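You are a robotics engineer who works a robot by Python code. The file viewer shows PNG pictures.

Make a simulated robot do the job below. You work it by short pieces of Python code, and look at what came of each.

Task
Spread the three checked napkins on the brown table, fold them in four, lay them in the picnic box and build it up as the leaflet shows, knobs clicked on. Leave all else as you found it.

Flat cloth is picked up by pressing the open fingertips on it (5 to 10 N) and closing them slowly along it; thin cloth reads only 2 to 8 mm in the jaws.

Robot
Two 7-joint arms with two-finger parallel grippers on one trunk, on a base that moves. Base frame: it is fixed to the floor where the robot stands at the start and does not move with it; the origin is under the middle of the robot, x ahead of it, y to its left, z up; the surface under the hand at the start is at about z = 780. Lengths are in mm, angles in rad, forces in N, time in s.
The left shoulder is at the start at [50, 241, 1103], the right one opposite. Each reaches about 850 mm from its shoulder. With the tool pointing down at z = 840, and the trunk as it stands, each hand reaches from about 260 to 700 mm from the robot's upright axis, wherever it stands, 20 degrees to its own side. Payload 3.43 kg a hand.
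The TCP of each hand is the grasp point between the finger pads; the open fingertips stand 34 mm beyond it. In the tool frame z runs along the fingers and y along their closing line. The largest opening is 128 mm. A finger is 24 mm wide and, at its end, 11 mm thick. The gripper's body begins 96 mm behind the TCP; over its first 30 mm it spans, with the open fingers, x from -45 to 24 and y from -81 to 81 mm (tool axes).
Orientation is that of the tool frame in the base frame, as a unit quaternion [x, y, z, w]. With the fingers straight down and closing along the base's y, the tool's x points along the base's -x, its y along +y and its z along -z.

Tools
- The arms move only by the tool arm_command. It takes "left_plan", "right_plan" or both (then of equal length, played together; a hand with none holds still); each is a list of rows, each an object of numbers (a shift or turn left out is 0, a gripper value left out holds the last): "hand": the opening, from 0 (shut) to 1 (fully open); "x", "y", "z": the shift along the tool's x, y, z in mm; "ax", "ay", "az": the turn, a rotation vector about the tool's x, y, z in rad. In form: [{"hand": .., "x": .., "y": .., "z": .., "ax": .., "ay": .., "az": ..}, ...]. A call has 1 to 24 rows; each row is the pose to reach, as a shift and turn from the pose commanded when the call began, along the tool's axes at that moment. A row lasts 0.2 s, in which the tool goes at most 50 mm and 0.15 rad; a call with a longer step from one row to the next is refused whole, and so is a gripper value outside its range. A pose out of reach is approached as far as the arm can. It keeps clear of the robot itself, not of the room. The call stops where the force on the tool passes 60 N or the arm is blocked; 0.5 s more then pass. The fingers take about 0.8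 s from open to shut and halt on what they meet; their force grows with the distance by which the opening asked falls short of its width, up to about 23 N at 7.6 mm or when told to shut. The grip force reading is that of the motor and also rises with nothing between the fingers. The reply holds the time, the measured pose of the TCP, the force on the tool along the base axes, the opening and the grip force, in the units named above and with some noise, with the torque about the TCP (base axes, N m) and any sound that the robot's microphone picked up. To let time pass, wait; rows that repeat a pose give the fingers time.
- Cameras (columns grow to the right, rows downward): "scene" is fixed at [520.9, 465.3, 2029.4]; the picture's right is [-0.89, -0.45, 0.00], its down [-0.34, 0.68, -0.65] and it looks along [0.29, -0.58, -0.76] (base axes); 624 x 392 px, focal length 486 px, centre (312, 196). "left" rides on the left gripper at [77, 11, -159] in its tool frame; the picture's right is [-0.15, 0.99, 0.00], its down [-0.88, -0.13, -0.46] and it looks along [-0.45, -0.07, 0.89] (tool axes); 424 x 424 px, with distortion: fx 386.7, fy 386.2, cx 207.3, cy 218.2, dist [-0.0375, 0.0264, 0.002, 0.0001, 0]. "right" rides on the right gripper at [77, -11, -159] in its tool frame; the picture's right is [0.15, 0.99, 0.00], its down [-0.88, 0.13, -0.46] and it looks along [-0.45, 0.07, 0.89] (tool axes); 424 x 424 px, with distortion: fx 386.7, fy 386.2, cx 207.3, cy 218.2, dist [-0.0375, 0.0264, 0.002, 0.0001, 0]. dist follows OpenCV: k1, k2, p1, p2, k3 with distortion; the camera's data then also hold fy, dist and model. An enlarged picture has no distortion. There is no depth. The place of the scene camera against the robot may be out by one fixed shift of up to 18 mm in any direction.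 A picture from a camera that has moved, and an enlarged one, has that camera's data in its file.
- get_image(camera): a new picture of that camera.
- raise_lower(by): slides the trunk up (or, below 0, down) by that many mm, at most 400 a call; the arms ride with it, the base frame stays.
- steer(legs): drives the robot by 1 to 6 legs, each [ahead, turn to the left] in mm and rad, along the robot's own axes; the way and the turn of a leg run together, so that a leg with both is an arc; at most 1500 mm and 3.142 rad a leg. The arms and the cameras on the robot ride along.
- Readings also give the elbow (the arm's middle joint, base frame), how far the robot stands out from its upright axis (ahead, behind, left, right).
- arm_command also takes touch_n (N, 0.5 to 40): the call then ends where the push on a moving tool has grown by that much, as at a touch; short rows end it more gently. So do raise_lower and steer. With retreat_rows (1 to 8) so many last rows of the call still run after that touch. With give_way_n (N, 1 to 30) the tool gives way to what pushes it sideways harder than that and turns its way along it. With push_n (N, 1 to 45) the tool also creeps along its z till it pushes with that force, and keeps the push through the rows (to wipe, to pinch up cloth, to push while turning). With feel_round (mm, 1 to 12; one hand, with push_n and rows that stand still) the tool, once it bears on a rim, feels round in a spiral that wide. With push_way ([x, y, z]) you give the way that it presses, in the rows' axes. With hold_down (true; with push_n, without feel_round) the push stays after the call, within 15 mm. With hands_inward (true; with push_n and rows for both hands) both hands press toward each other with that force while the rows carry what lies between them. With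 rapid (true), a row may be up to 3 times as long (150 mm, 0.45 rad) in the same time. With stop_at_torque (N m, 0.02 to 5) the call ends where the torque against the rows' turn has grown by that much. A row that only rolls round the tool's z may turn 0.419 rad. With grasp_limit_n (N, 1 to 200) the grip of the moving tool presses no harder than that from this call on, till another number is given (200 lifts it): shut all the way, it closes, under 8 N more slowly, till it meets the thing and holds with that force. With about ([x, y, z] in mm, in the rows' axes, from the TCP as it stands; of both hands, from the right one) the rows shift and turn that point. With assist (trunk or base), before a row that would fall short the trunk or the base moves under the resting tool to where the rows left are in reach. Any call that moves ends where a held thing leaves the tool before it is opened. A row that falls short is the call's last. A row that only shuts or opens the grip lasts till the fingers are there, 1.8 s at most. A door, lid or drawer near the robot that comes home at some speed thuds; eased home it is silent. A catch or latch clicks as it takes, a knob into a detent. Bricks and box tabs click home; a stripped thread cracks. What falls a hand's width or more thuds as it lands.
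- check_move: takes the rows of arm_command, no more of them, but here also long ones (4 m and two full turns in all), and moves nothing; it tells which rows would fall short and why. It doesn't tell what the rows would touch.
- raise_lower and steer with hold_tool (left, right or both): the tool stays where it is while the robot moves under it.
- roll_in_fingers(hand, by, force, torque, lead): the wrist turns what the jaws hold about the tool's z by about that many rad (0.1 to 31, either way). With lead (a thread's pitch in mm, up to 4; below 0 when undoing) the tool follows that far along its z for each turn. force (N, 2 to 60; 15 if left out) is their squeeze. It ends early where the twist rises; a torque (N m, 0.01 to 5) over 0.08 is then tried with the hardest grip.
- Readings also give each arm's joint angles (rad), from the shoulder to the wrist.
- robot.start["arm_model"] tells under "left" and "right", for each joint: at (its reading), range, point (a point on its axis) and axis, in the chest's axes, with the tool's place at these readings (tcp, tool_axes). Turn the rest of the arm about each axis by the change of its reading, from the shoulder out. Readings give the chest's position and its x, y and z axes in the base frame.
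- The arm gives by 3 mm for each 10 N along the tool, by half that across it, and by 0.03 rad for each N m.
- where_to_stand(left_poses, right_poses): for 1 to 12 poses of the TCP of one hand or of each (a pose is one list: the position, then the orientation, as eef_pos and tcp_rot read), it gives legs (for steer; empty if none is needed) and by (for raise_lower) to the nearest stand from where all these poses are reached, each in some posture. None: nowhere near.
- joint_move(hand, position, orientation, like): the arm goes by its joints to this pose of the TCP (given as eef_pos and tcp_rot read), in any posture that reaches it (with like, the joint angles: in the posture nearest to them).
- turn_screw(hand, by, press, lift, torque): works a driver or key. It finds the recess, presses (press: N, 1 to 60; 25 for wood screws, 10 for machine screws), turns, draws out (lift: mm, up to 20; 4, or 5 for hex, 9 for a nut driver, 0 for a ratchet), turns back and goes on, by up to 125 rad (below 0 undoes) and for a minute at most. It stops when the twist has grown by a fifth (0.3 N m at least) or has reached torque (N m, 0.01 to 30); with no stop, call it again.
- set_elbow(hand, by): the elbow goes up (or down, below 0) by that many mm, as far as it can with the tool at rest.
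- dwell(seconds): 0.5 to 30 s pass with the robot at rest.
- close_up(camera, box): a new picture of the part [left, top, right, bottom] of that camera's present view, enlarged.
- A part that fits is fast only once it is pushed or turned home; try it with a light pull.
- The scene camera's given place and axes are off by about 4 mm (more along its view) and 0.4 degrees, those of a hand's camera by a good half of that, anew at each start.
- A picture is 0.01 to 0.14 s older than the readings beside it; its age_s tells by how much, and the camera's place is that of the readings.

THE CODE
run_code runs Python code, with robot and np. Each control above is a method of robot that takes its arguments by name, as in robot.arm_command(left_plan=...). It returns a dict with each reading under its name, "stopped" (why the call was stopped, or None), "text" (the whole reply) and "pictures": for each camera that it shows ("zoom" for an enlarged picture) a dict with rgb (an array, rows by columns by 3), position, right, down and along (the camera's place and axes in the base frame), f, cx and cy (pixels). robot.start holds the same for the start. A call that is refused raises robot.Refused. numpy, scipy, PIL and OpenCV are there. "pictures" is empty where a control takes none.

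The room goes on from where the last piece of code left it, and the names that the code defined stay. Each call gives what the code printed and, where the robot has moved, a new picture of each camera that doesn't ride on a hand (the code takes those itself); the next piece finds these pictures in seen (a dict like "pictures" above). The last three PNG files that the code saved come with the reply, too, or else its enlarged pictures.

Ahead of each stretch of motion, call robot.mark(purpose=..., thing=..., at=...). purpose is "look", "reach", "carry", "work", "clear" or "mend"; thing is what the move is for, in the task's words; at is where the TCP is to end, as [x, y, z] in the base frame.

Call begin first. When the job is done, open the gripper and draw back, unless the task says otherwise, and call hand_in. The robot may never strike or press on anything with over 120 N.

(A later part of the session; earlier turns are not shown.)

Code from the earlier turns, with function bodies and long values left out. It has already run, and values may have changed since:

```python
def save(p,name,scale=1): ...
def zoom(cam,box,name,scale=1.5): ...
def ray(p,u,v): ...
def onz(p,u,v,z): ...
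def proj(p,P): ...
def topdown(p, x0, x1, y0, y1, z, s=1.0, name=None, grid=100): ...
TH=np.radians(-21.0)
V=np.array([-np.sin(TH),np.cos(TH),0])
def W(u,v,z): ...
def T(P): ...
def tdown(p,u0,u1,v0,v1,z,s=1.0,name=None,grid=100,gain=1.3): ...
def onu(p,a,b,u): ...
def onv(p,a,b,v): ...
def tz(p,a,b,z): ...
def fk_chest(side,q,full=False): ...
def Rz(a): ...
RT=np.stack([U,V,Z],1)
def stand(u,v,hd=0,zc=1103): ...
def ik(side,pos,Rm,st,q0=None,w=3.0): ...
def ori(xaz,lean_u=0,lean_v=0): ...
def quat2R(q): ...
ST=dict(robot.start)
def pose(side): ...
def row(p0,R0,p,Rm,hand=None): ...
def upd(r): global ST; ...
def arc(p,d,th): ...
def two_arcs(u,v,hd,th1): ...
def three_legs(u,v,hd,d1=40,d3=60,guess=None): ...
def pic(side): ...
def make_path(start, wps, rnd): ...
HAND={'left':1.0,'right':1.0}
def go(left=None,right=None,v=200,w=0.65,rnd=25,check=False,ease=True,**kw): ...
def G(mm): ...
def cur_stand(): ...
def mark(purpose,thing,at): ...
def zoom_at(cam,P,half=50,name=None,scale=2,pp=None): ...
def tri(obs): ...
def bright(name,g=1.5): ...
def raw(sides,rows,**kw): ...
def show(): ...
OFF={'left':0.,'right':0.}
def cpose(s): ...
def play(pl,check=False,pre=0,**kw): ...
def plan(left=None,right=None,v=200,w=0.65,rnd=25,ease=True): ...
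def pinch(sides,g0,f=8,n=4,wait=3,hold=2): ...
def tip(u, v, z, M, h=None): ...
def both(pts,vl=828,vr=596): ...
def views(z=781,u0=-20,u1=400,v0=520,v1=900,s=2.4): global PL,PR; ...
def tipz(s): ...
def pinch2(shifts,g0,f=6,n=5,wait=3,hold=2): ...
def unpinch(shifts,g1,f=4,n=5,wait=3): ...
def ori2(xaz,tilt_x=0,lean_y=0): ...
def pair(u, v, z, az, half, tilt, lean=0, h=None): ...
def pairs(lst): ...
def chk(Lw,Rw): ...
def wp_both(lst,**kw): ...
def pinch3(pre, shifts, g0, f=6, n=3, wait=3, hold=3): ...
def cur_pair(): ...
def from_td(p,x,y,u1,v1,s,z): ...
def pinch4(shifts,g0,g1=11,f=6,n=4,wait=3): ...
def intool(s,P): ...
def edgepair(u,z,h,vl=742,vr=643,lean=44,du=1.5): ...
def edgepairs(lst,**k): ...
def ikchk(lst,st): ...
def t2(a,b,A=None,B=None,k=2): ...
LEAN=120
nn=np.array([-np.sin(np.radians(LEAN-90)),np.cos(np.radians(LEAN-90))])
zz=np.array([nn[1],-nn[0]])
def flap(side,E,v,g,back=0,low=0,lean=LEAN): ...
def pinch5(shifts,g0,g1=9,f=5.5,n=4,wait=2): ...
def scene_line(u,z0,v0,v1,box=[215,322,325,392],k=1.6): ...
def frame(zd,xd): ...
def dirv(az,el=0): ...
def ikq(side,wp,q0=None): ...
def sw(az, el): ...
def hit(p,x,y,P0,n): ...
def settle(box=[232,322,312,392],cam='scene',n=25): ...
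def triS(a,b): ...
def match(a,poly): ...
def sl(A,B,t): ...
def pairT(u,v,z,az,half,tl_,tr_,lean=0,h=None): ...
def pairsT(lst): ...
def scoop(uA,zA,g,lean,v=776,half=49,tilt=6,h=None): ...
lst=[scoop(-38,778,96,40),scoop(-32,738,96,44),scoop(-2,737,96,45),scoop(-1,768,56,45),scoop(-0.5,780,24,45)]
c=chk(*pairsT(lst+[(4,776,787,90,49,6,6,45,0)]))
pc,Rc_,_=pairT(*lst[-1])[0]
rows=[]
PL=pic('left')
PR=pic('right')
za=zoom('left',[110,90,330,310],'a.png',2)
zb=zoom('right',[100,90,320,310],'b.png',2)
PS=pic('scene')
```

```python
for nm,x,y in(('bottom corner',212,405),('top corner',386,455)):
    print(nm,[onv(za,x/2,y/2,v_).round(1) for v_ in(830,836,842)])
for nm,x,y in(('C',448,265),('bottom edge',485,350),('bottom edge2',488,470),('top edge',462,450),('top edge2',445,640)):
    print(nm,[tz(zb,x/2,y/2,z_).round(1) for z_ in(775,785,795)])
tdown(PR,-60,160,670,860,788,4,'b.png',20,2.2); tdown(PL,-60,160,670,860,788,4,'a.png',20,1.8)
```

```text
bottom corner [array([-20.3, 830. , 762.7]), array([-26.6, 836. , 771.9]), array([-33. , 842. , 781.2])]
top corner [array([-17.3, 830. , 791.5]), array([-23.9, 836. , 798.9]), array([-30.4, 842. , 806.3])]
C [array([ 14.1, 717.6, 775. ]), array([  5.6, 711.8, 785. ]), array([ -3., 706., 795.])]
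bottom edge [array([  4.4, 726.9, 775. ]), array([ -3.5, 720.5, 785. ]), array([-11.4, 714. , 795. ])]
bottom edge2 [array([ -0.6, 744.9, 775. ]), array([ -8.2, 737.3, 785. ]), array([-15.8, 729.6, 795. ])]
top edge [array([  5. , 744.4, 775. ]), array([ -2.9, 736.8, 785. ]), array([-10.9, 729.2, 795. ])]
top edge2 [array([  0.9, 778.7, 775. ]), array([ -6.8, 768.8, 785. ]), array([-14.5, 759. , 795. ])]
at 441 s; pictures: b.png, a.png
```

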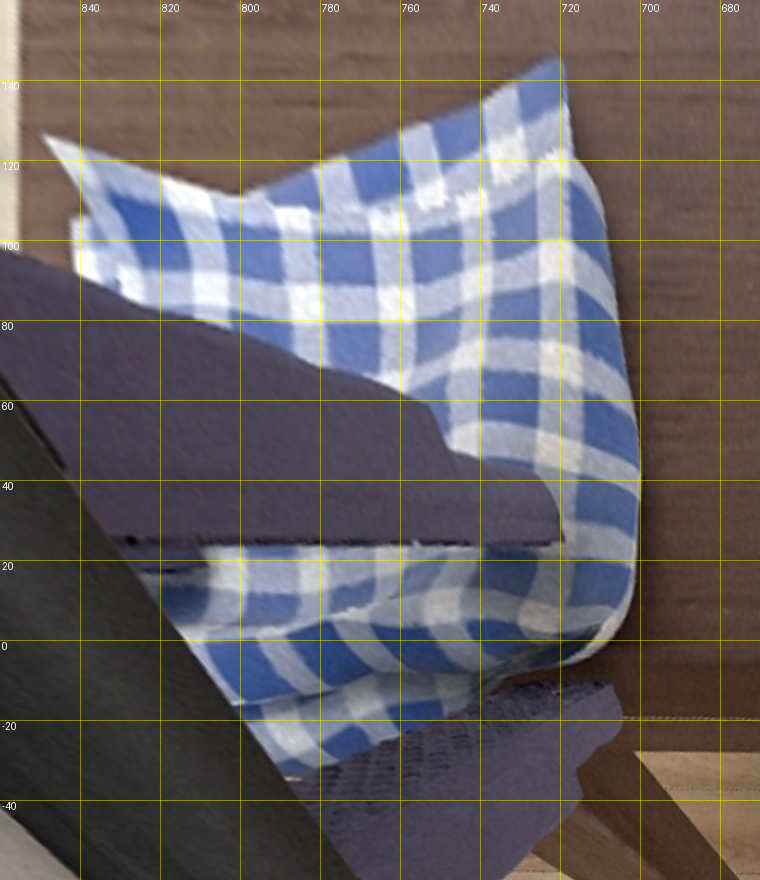

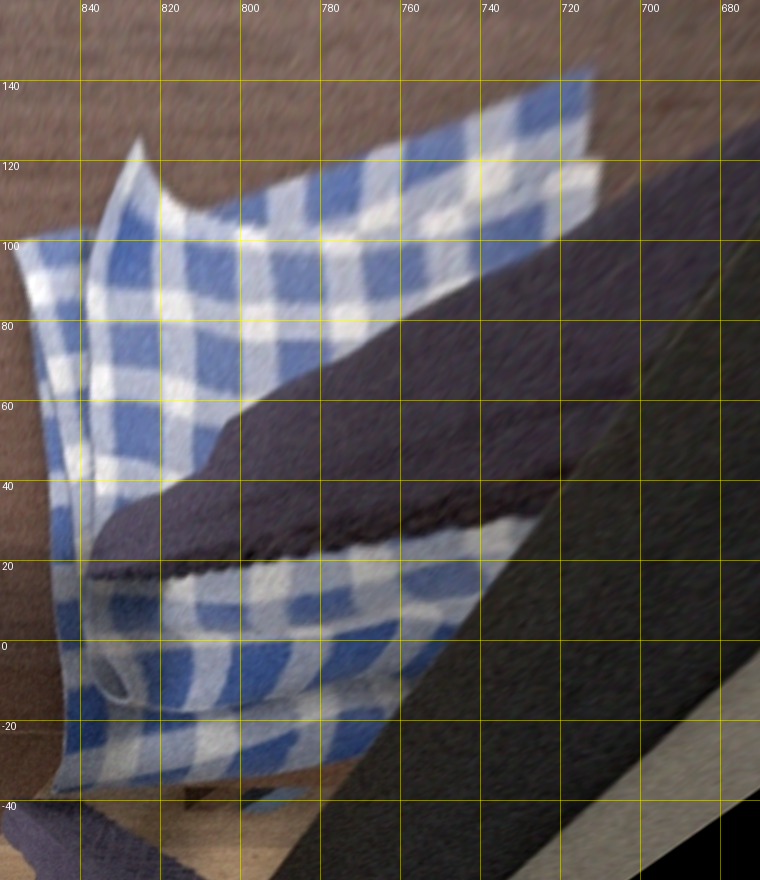

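```python
def sc1(side,uA,zA,g,v,h=None):
    a=pairT(*scoop(uA,zA,g,45,v=776,h=h)); w_=a[0] if side=='left' else a[1]
    return (w_[0]+V*(v-(825 if side=='left' else 727)),w_[1],w_[2])
OFF['left']=1.0; OFF['right']=0
Lw=[sc1('left',-8,760,44,827),sc1('left',-3.5,775,26,827),sc1('left',0.5,783.5,9,827)]
Rw=[sc1('right',-5,758.5,36,727),sc1('right',-3.5,773.5,15,727),sc1('right',0.5,783,9,727)]
c=chk(Lw,Rw); print(c)
if 'every row' in c:
    mark('reach','blue napkin',W(-20,776,811))
    r=go(Lw,Rw,v=[25,20,20],rnd=2)
    show()
    PL=pic('left'); PR=pic('right')
    za=zoom('left',[130,110,290,270],'a.png',1.6); bright('a.png',1.8)
    zb=zoom('right',[130,100,290,260],'b.png',1.6); bright('b.png',2.3)
```

```text
every row is in reach
left T [-21.5 830.3 809.8] x [ 0.07  0.99 -0.07] z [ 0.7  -0.1  -0.71] gap 8.3 grip 0.1 F [-1.9 -2.1  0.8] q [ 1.21  0.82 -1.73  2.37  0.29 -1.42  0.11]
right T [-20.3 723.6 810.6] x [ 0.07 -0.99 -0.07] z [ 0.71  0.1  -0.7 ] gap 8.3 grip 0.0 F [-2.4 -2.1 -1.5] q [ 1.88 -0.07 -2.26  2.05  0.73 -1.22  0.84]
robot [-463.  705.] hd -0.8 chest z 1102.1 t 443.5 stopped None
at 444 s; pictures: scene, a.png, b.png
```

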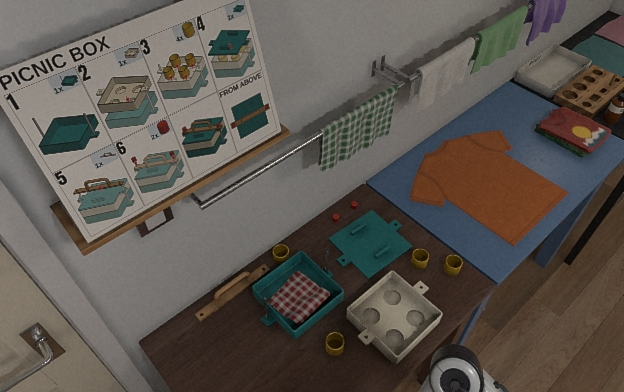

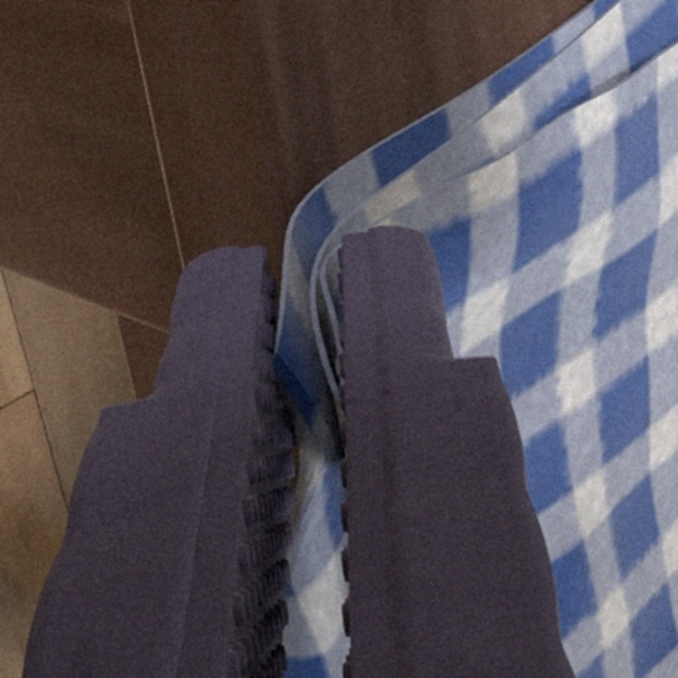

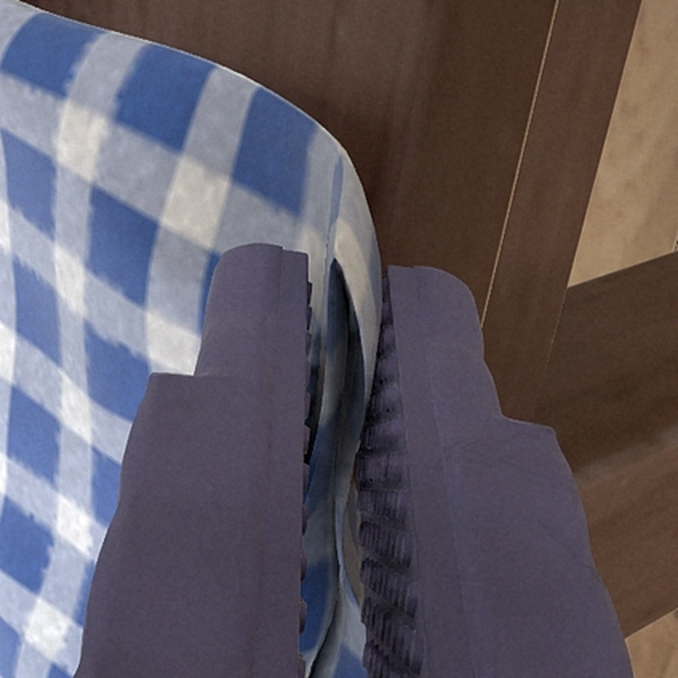

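```python
r=raw(['left','right'],[{'hand':0.}])
show()
if min(ST['left_grasp_force'],ST['right_grasp_force'])>8:
    mark('carry','blue napkin',W(-20,725,1030))
    lst=[(20,777,815,90,50,6,6,43,0),(45,770,900,90,50,6,6,32,0),(10,715,1000,90,50,6,6,20,0)]
    c=chk(*pairsT(lst)); print(c)
    r=go(*pairsT(lst),v=[80,160,180],rnd=20); show()
    PL=pic('left'); PR=pic('right'); save(PL,'a.png',1.6); save(PR,'b.png',1.6); bright('a.png',1.6); bright('b.png',2.0)
```

```text
left T [-21.3 830.2 811. ] x [ 0.07  0.99 -0.08] z [ 0.7  -0.11 -0.7 ] gap 4.4 grip 17.7 F [-1.4 -2.7  2.9] q [ 1.21  0.82 -1.73  2.37  0.29 -1.42  0.11]
right T [-20.  723.7 811.4] x [ 0.08 -0.99 -0.07] z [ 0.71  0.1  -0.7 ] gap 3.2 grip 14.4 F [-1.9 -2.2  0.8] q [ 1.88 -0.08 -2.26  2.05  0.73 -1.22  0.85]
robot [-463.  705.] hd -0.8 chest z 1102.2 t 444.3 stopped None
every row is in reach
left T [   0.6  768.4 1030.3] x [ 0.04  1.   -0.09] z [ 0.33 -0.1  -0.94] gap 3.8 grip 16.3 F [-0.5 -2.6  0.3] q [ 1.75  0.51 -1.28  1.89  1.52 -1.72 -0.2 ]
right T [   0.6  661.1 1031.2] x [ 0.04 -0.99 -0.1 ] z [ 0.33  0.11 -0.94] gap 3.1 grip 15.0 F [-0.1 -0.4 -1.7] q [ 2.27  0.39 -1.89  1.82  1.88 -1.22 -0.26]
robot [-463.  705.] hd -0.8 chest z 1102.1 t 447.4 stopped None
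at 448 s; pictures: scene, a.png, b.png
```

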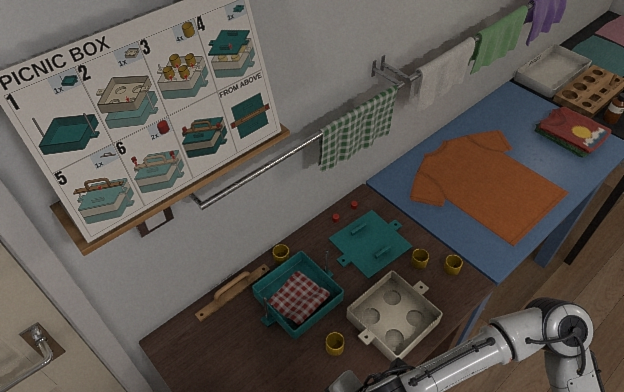

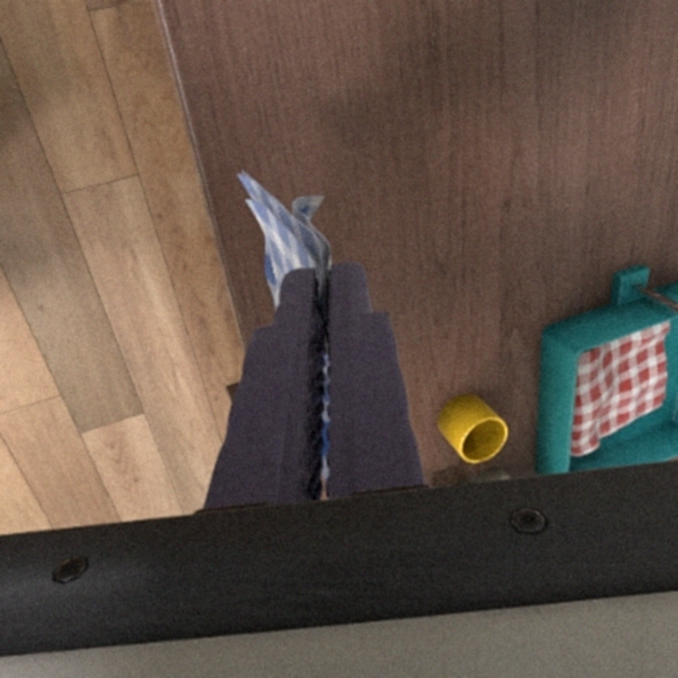

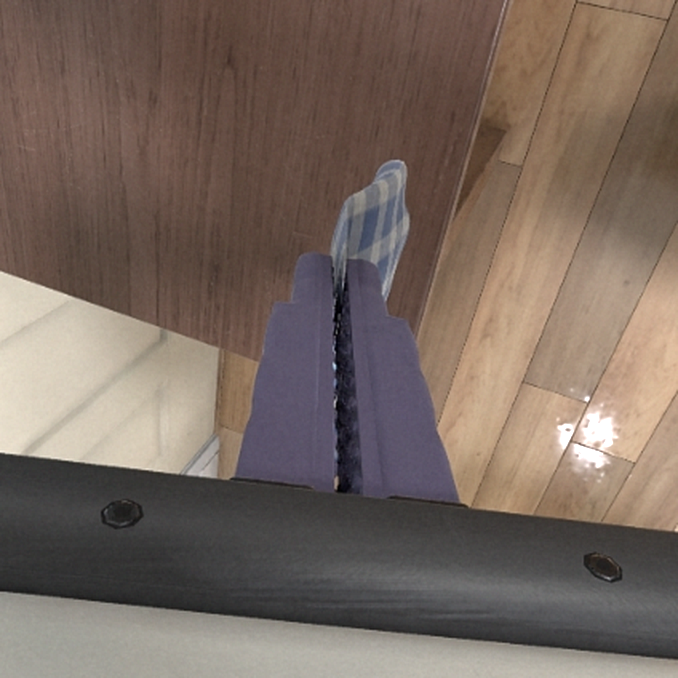

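```python
legs=three_legs(-236,480,-3,d1=50,d3=50); print(legs)
mark('carry','blue napkin',W(228,465,1031))
r=upd(robot.steer(legs=legs)); print(r['stopped']); show()
zs=settle(box=[250,245,390,360],n=5); save(zs,'c.png',1.6); bright('c.png',1.5)
PL=pic('left'); PR=pic('right'); save(PL,'a.png',1.8); save(PR,'b.png',1.8); bright('a.png',1.6); bright('b.png',2.0)
```

```text
[[50.0, -0.8951166999799286], [229.73505734306124, 0.0], [50.0, 0.8572376795012895]]
None
left T [ 232.6  536.5 1029.9] x [ 0.05  0.99 -0.09] z [ 0.34 -0.1  -0.94] gap 3.8 grip 17.0 F [ 0.6 -2.   0.8] q [ 1.75  0.51 -1.29  1.89  1.52 -1.72 -0.19]
right T [ 230.8  429.4 1030.5] x [ 0.02 -0.99 -0.1 ] z [ 0.33  0.1  -0.94] gap 3.0 grip 14.5 F [-0.3 -0.9 -0.5] q [ 2.28  0.38 -1.9   1.81  1.9  -1.21 -0.26]
robot [-228.  478.] hd -2.0 chest z 1101.6 t 454.0 stopped None
settled after 3
at 454 s; pictures: scene, c.png, a.png, b.png
```

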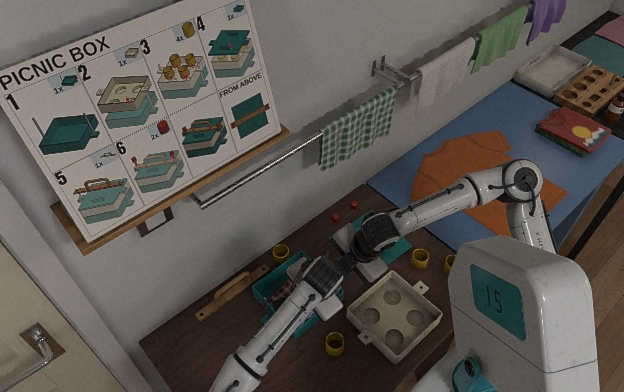

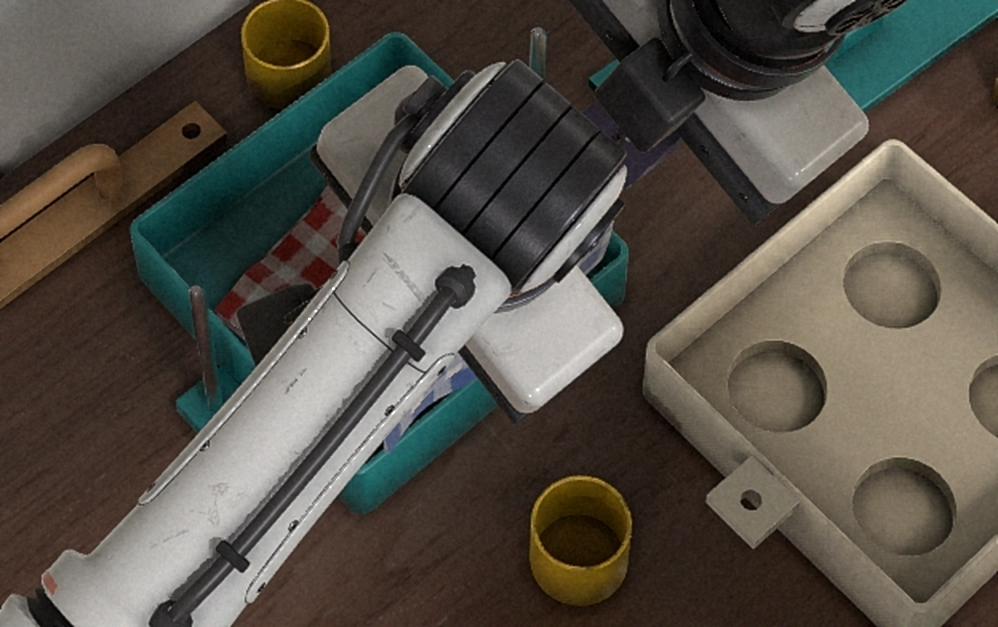

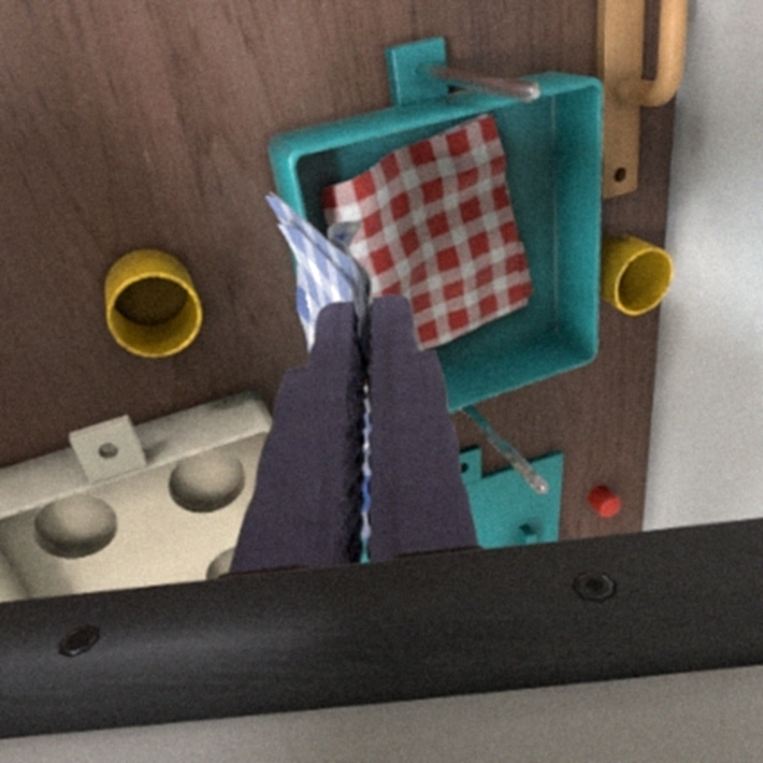

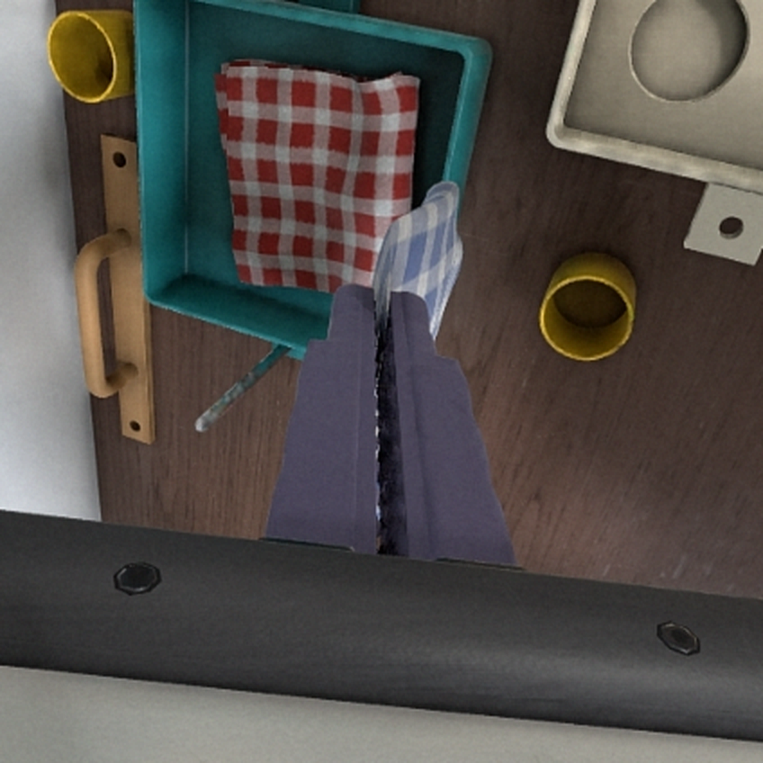

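```python
print('rod L',t2((535,91),(201,426),k=1.8))
print('rod R',tz(PL,543/1.8,487/1.8,908).round(1))
print('rim corners L',[tz(PL,x/1.8,y/1.8,827).round() for x,y in((292,152),(598,80),(596,356))],'R',[tz(PR,x/1.8,y/1.8,827).round() for x,y in((487,45),(148,298))])
print('packet corners',[tz(PL,270/1.8,195/1.8,z_).round() for z_ in(870,885)],[tz(PR,450/1.8,183/1.8,z_).round() for z_ in(860,875)])
lst=[(370,463,990,90,50,6,6,26,0),(455,463,975,90,50,6,6,31,0),(452,463,936,90,50,6,6,31,0),(402,463,905,90,50,6,6,28,0),(350,463,860,90,50,6,6,24,0),(322,463,826,90,50,6,6,20,0),(309,463,811,90,50,6,6,20,0)]
print(chk(*pairsT(lst)))
```

```text
rod L (array([356.7 , 568.62, 908.32]), [0.2, 0.2])
rod R [353.8 352.1 908. ]
rim corners L [array([268., 550., 827.]), array([446., 548., 827.]), array([447., 368., 827.])] R [array([259., 367., 827.]), array([448., 550., 827.])]
packet corners [array([245., 544., 870.]), array([242., 548., 885.])] [array([256., 423., 860.]), array([253., 419., 875.])]
every row is in reach
at 454 s; pictures: scene
```

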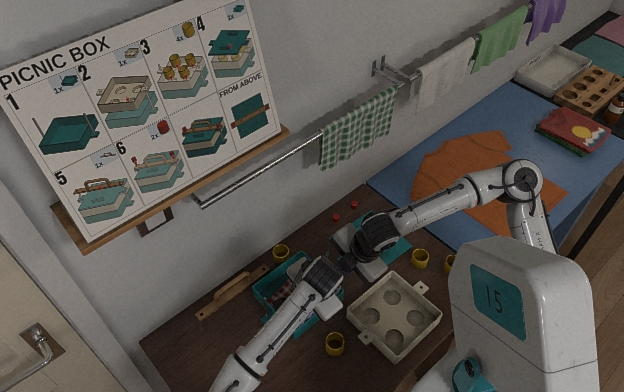

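```python
lst=[(370,461,990,90,50,6,6,26,0),(454,460,975,90,50,6,6,31,0),(451,460,936,90,50,6,6,31,0),(402,460,905,90,50,6,6,28,0),(350,460,860,90,50,6,6,24,0),(322,460,826,90,50,6,6,20,0),(309,460,812,90,50,6,6,20,0)]
mark('carry','blue napkin',W(297,460,844))
r=go(*pairsT(lst),v=[170,130,70,100,110,100,60],w=0.5,rnd=12); show()
PL=pic('left'); PR=pic('right')
za=zoom('left',[130,60,400,330],'a.png',2); bright('a.png',1.7)
zb=zoom('right',[30,50,300,320],'b.png',2); bright('b.png',2.2)
```

```text
left T [297.4 514.2 844.2] x [ 0.03  0.99 -0.1 ] z [ 0.34 -0.11 -0.93] gap 3.8 grip 16.8 F [-0.3 -1.3  1.1] q [ 1.43  0.44 -1.51  1.72  1.13 -1.4  -0.26]
right T [297.  406.9 843.9] x [ 0.03 -0.99 -0.1 ] z [ 0.34  0.1  -0.93] gap 3.0 grip 15.1 F [ 0.1 -1.6 -2. ] q [ 1.93  0.33 -2.15  1.71  1.52 -0.89 -0.22]
robot [-228.  478.] hd -2.0 chest z 1101.9 t 459.5 stopped None
at 460 s; pictures: scene, a.png, b.png
```

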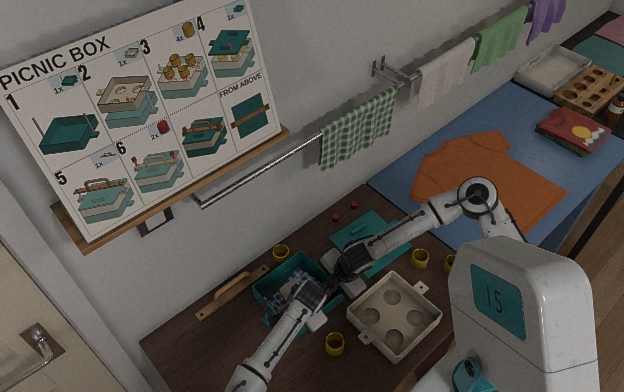

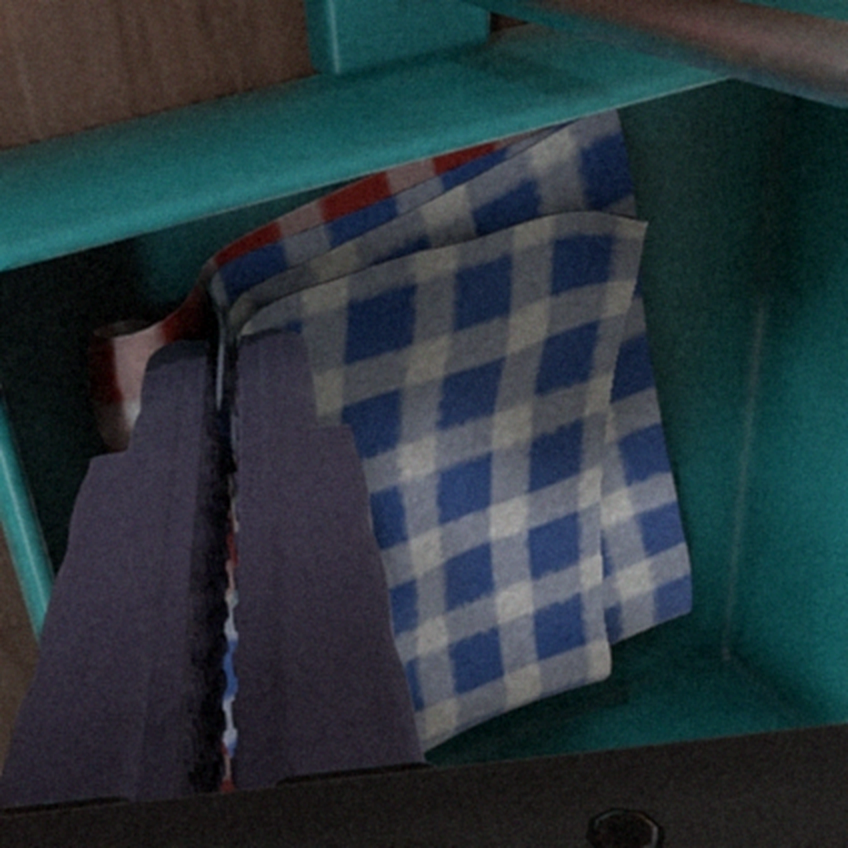

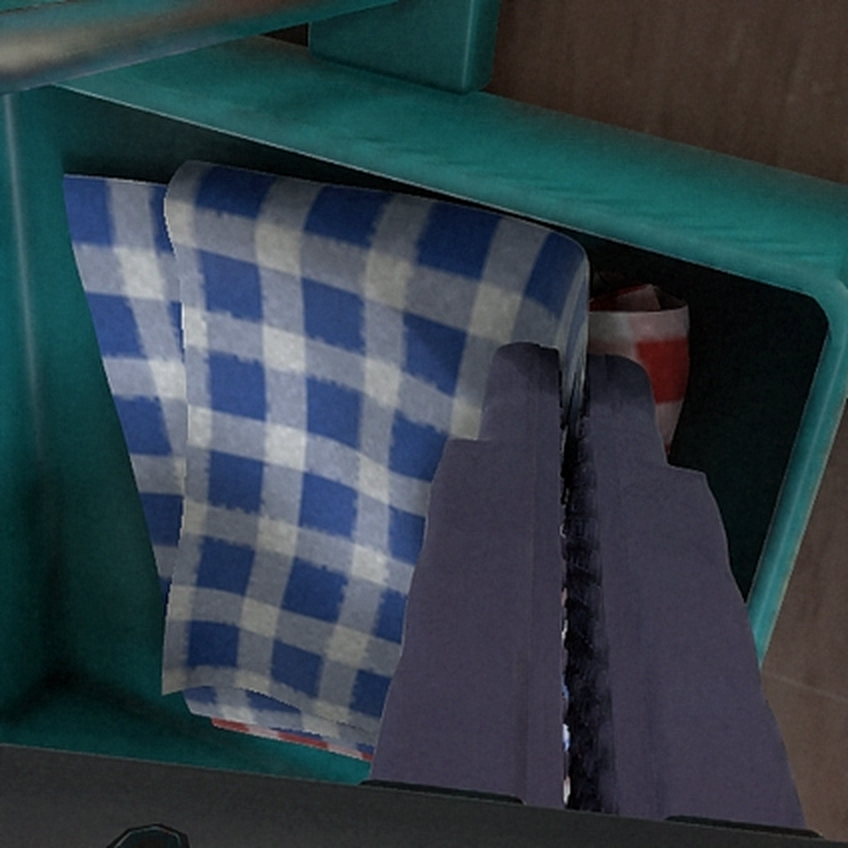

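```python
mark('clear','blue napkin',W(310,460,950))
lst=[(308,460,814,90,50,6,6,20,G(20)),(297,460,840,90,50,6,6,20,G(24)),(295,460,870,90,52,6,6,16,G(30)),(320,460,920,90,54,6,6,10,G(30))]
r=go(*pairsT(lst),v=[10,60,120,150],rnd=8); show()
views(z=805,u0=240,u1=480,v0=340,v1=580,s=3.4)
```

```text
left T [313.1 516.4 953.3] x [ 0.02  0.99 -0.1 ] z [ 0.17 -0.1  -0.98] gap 29.6 grip 0.1 F [-0.9 -0.4 -0.6] q [ 1.61  0.35 -1.37  1.45  1.47 -1.62 -0.46]
right T [313.2 402.4 953.9] x [ 0.02 -0.99 -0.1 ] z [ 0.17  0.11 -0.98] gap 29.6 grip 0.1 F [-1.3 -1.1 -0.1] q [ 2.01  0.33 -1.96  1.43  1.94 -1.23 -0.62]
robot [-228.  478.] hd -2.0 chest z 1102.3 t 461.9 stopped None
at 462 s; pictures: scene, a.png, b.png
```

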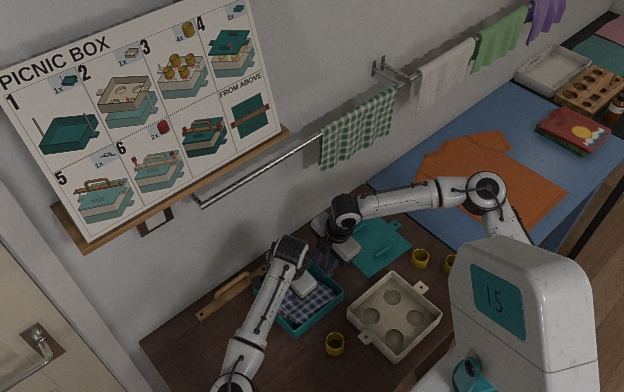

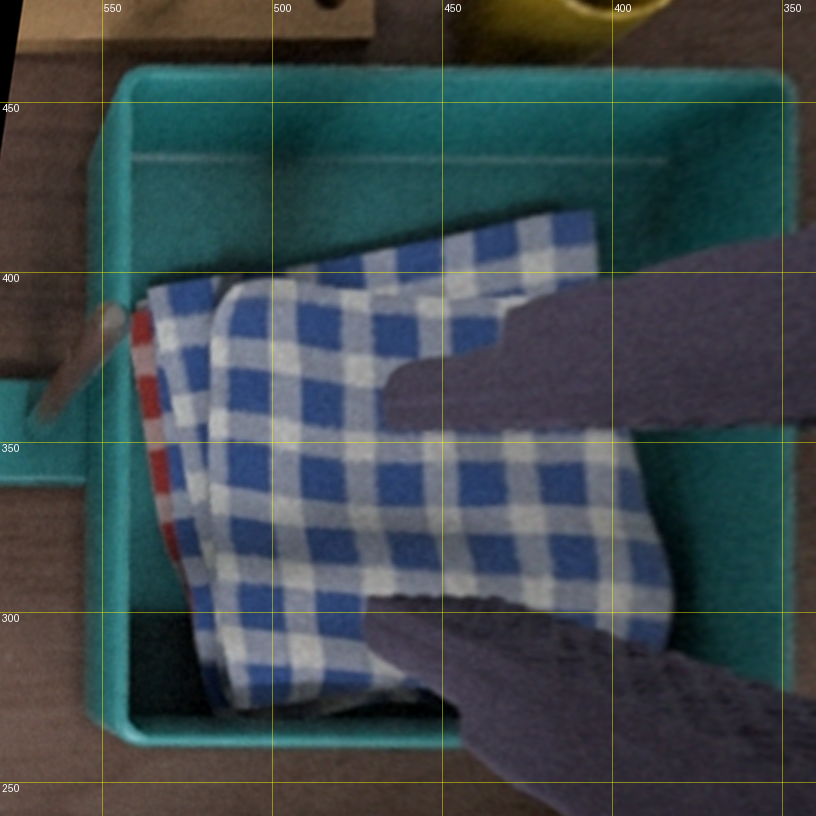

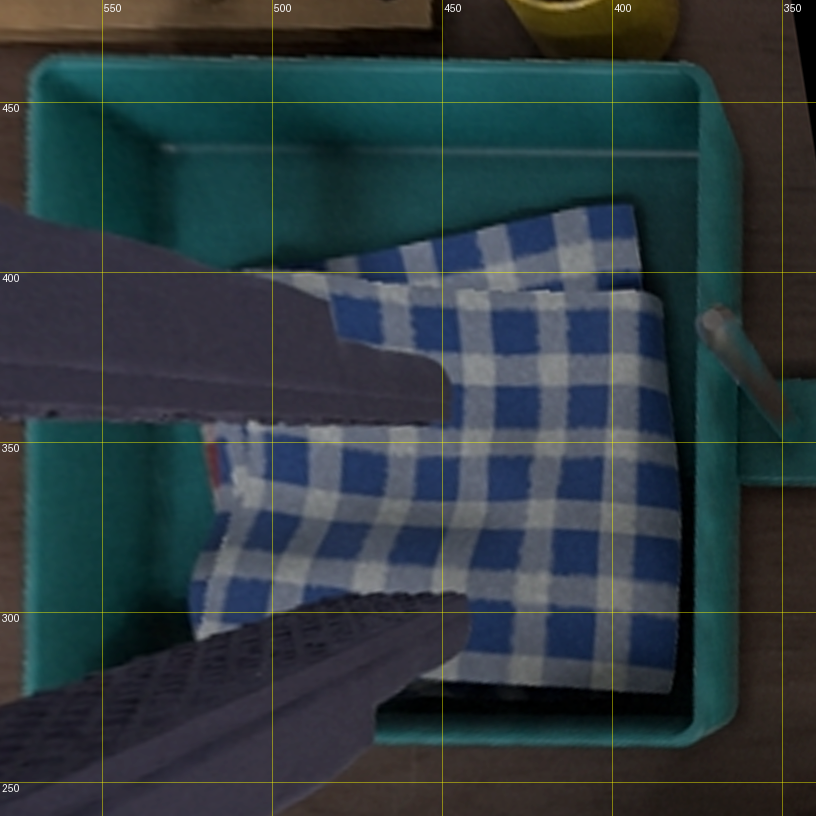

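```python
mark('reach','green napkin',W(300,170,1040))
lst=[(305,474,1020,90,115,0,0,50,G(54))]
c=chk(*pairsT(lst)); print(c)
r=go(*pairsT(lst),v=180,w=0.65); show()
zs=robot.close_up(camera='scene',box=[305,75,425,175])['pictures']['zoom']; save(zs,'c.png',2); bright('c.png',1.5)
legs=three_legs(-236,170,0,d1=-150,d3=80,guess=[-1.2,350]); print(legs)
p=tuple(ST['robot x, y, heading'])
for d_,a_ in legs: p=arc(p,d_,a_); print(T([p[0],p[1],0]).round(),round(np.degrees(p[2]-TH)))
print(LEAN,nn,zz)
```

```text
every row is in reach
left T [ 279.3  589.  1042.4] x [ 0.  1. -0.] z [ 0.76 -0.   -0.64] gap 52.6 grip 0.0 F [-3.2 -3.4  0.8] q [ 1.76  0.67 -1.43  2.2   0.97 -1.66 -0.08]
right T [ 279.5  358.5 1041.8] x [ 0. -1. -0.] z [ 0.77  0.   -0.64] gap 52.7 grip 0.1 F [-2.  -1.7 -2.7] q [ 2.41  0.5  -2.13  2.16  1.19 -1.09  0.16]
robot [-228.  478.] hd -2.0 chest z 1102.3 t 463.8 stopped None
[[-150.0, -1.4292492237185426], [354.5876139710619, 0.0], [80.0, 1.4637300807997333]]
[-328.  571.    0.] -84
[-290.  219.    0.] -84
[-236.  170.    0.] 0
120 [-0.5   0.87] [0.87 0.5 ]
at 464 s; pictures: scene, c.png
```

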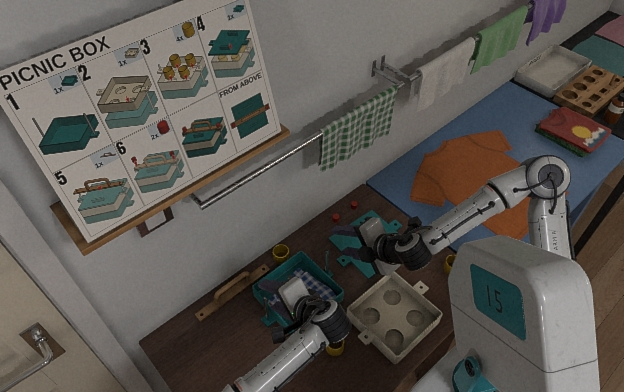

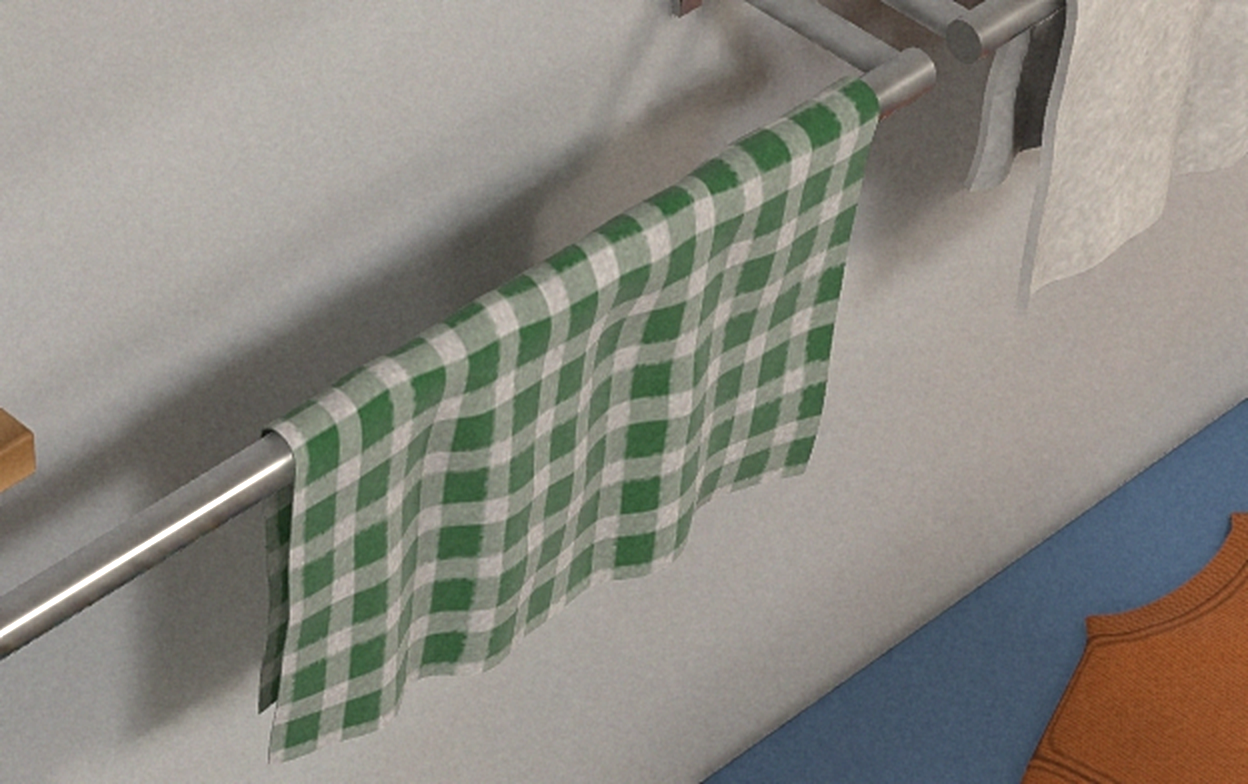

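```python
r=upd(robot.steer(legs=legs)); print(r['stopped']); show()
Lw,Rw=both([(345,1045,85,G(54)),(385,1065,120,G(54))],vl=288,vr=52)
print(chk(Lw,Rw))
q=ST['right_joint angles']; st=cur_stand()
for w_ in Rw: q=ikq('right',w_,q)
q=ST['left_joint angles']
for w_ in Lw: q=ikq('left',w_,q)
```

```text
stopped in leg 3: the robot was blocked (the scanner: something stands in the base's way); the commanded pose is now the measured one
left T [ 265.7  112.9 1042.2] x [ 0.31  0.95 -0.  ] z [ 0.73 -0.24 -0.64] gap 52.6 grip 0.0 F [-2.6 -1.9  1. ] q [ 1.76  0.67 -1.43  2.2   0.97 -1.66 -0.08]
right T [ 194.8 -106.  1041.6] x [-0.31 -0.95 -0.  ] z [ 0.73 -0.23 -0.64] gap 52.7 grip 0.0 F [-3.8 -0.6 -1.8] q [ 2.41  0.5  -2.13  2.16  1.19 -1.09  0.16]
robot [-252.  165.] hd -20.0 chest z 1102.3 t 476.9 stopped stopped in leg 3: the robot was blocked (the scanner: something stands in the base's way); the commanded pose is now the measured one
left hand would fall short: row 1, 2 (row 1: joint 4 at its end (1 is at the shoulder); short by 53.0 mm and 0.209 rad; another posture of the arm reaches the last pose; with assist the robot looks for a place from which the rows are in reach)
right 0.0 [ 2.04  0.07 -2.13  1.91  0.23 -1.25  0.61] elbow [ -23. -179. 1234.] wrist [  76.   52. 1069.]
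right 0.0 [ 1.74 -0.17 -2.4   1.43 -0.36 -1.6   0.94] elbow [  20. -120. 1138.] wrist [151.  52. 930.]
left 21.5 [ 1.71  1.08 -1.89  2.46  0.   -1.74  0.19] elbow [ 122.  568. 1119.] wrist [  94.  274. 1064.]
left 0.0 [ 1.55  0.98 -2.18  2.12 -0.83 -1.84  0.45] elbow [ 139.  545. 1086.] wrist [151. 288. 930.]
at 477 s; pictures: scene
```

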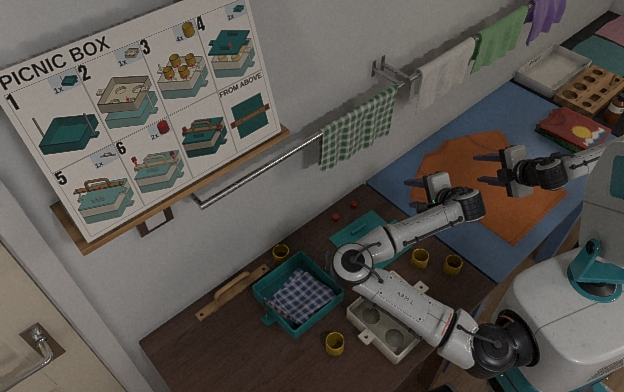

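```python
r=upd(robot.steer(legs=[[-45,float(np.radians(20))]])); print(r['stopped']); show()
Lw,Rw=both([(330,1045,85,G(54)),(385,1065,120,G(54))],vl=288,vr=52)
print(chk(Lw,Rw))
q=ST['right_joint angles']; st=cur_stand()
for w_ in Rw: q=ikq('right',w_,q)
q=ST['left_joint angles']
for w_ in Lw: q=ikq('left',w_,q)
```

```text
None
left T [ 210.   300.3 1041.9] x [-0.03  1.   -0.  ] z [ 0.76  0.02 -0.64] gap 52.6 grip 0.0 F [-2.8 -2.   1.2] q [ 1.76  0.67 -1.43  2.2   0.97 -1.66 -0.08]
right T [ 219.    69.9 1041.4] x [ 0.04 -1.   -0.  ] z [ 0.77  0.03 -0.64] gap 52.7 grip 0.0 F [-2.7 -1.4 -2. ] q [ 2.41  0.51 -2.13  2.16  1.19 -1.09  0.16]
robot [-297.  172.] hd -0.0 chest z 1102.3 t 478.4 stopped None
every row is in reach
right 0.0 [ 2.12  0.45 -2.29  2.14  0.22 -1.41  0.62] elbow [   8. -189. 1241.] wrist [  61.   52. 1069.]
right 0.0 [ 1.8   0.22 -2.5   1.64 -0.35 -1.74  0.92] elbow [  59. -123. 1156.] wrist [151.  52. 930.]
left 0.0 [ 1.61  0.64 -1.73  2.13  0.03 -1.48  0.12] elbow [  18.  583. 1108.] wrist [  61.  288. 1068.]
left 0.0 [ 1.47  0.45 -2.    1.63 -0.74 -1.53  0.57] elbow [  42.  533. 1066.] wrist [151. 288. 930.]
at 478 s; pictures: scene
```

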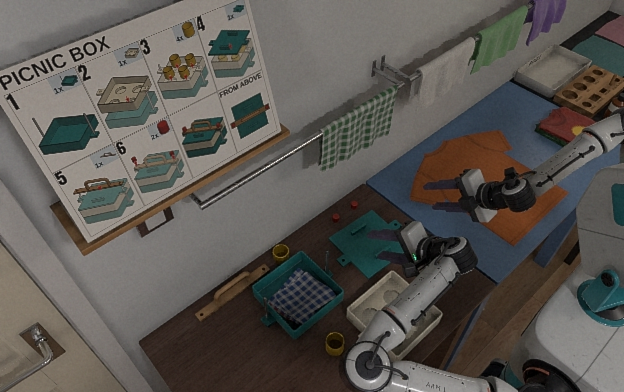

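```python
mark('reach','green napkin',W(356,170,1048))
r=go(Lw,Rw,v=180,w=0.65,rnd=30); show()
PL=pic('left'); PR=pic('right'); save(PL,'a.png',2); save(PR,'b.png',2); bright('a.png',1.3); bright('b.png',1.5)
zs=robot.close_up(camera='scene',box=[305,75,425,175])['pictures']['zoom']; save(zs,'c.png',2); bright('c.png',1.5)
```

```text
left T [ 354.9  288.5 1048.4] x [-0.  1.  0.] z [ 0.87 -0.    0.5 ] gap 52.6 grip 0.1 F [-5.9 -0.6  3.1] q [ 1.42  0.47 -1.92  1.63 -0.79 -1.49  0.52]
right T [ 354.5   52.9 1048.3] x [ 0. -1.  0.] z [0.87 0.01 0.5 ] gap 52.7 grip 0.0 F [-2.  -0.6 -1.2] q [ 1.59  0.42 -2.16  1.64 -0.64 -1.6   0.67]
robot [-297.  172.] hd -0.0 chest z 1101.6 t 481.1 stopped None
at 481 s; pictures: scene, a.png, b.png, c.png
```

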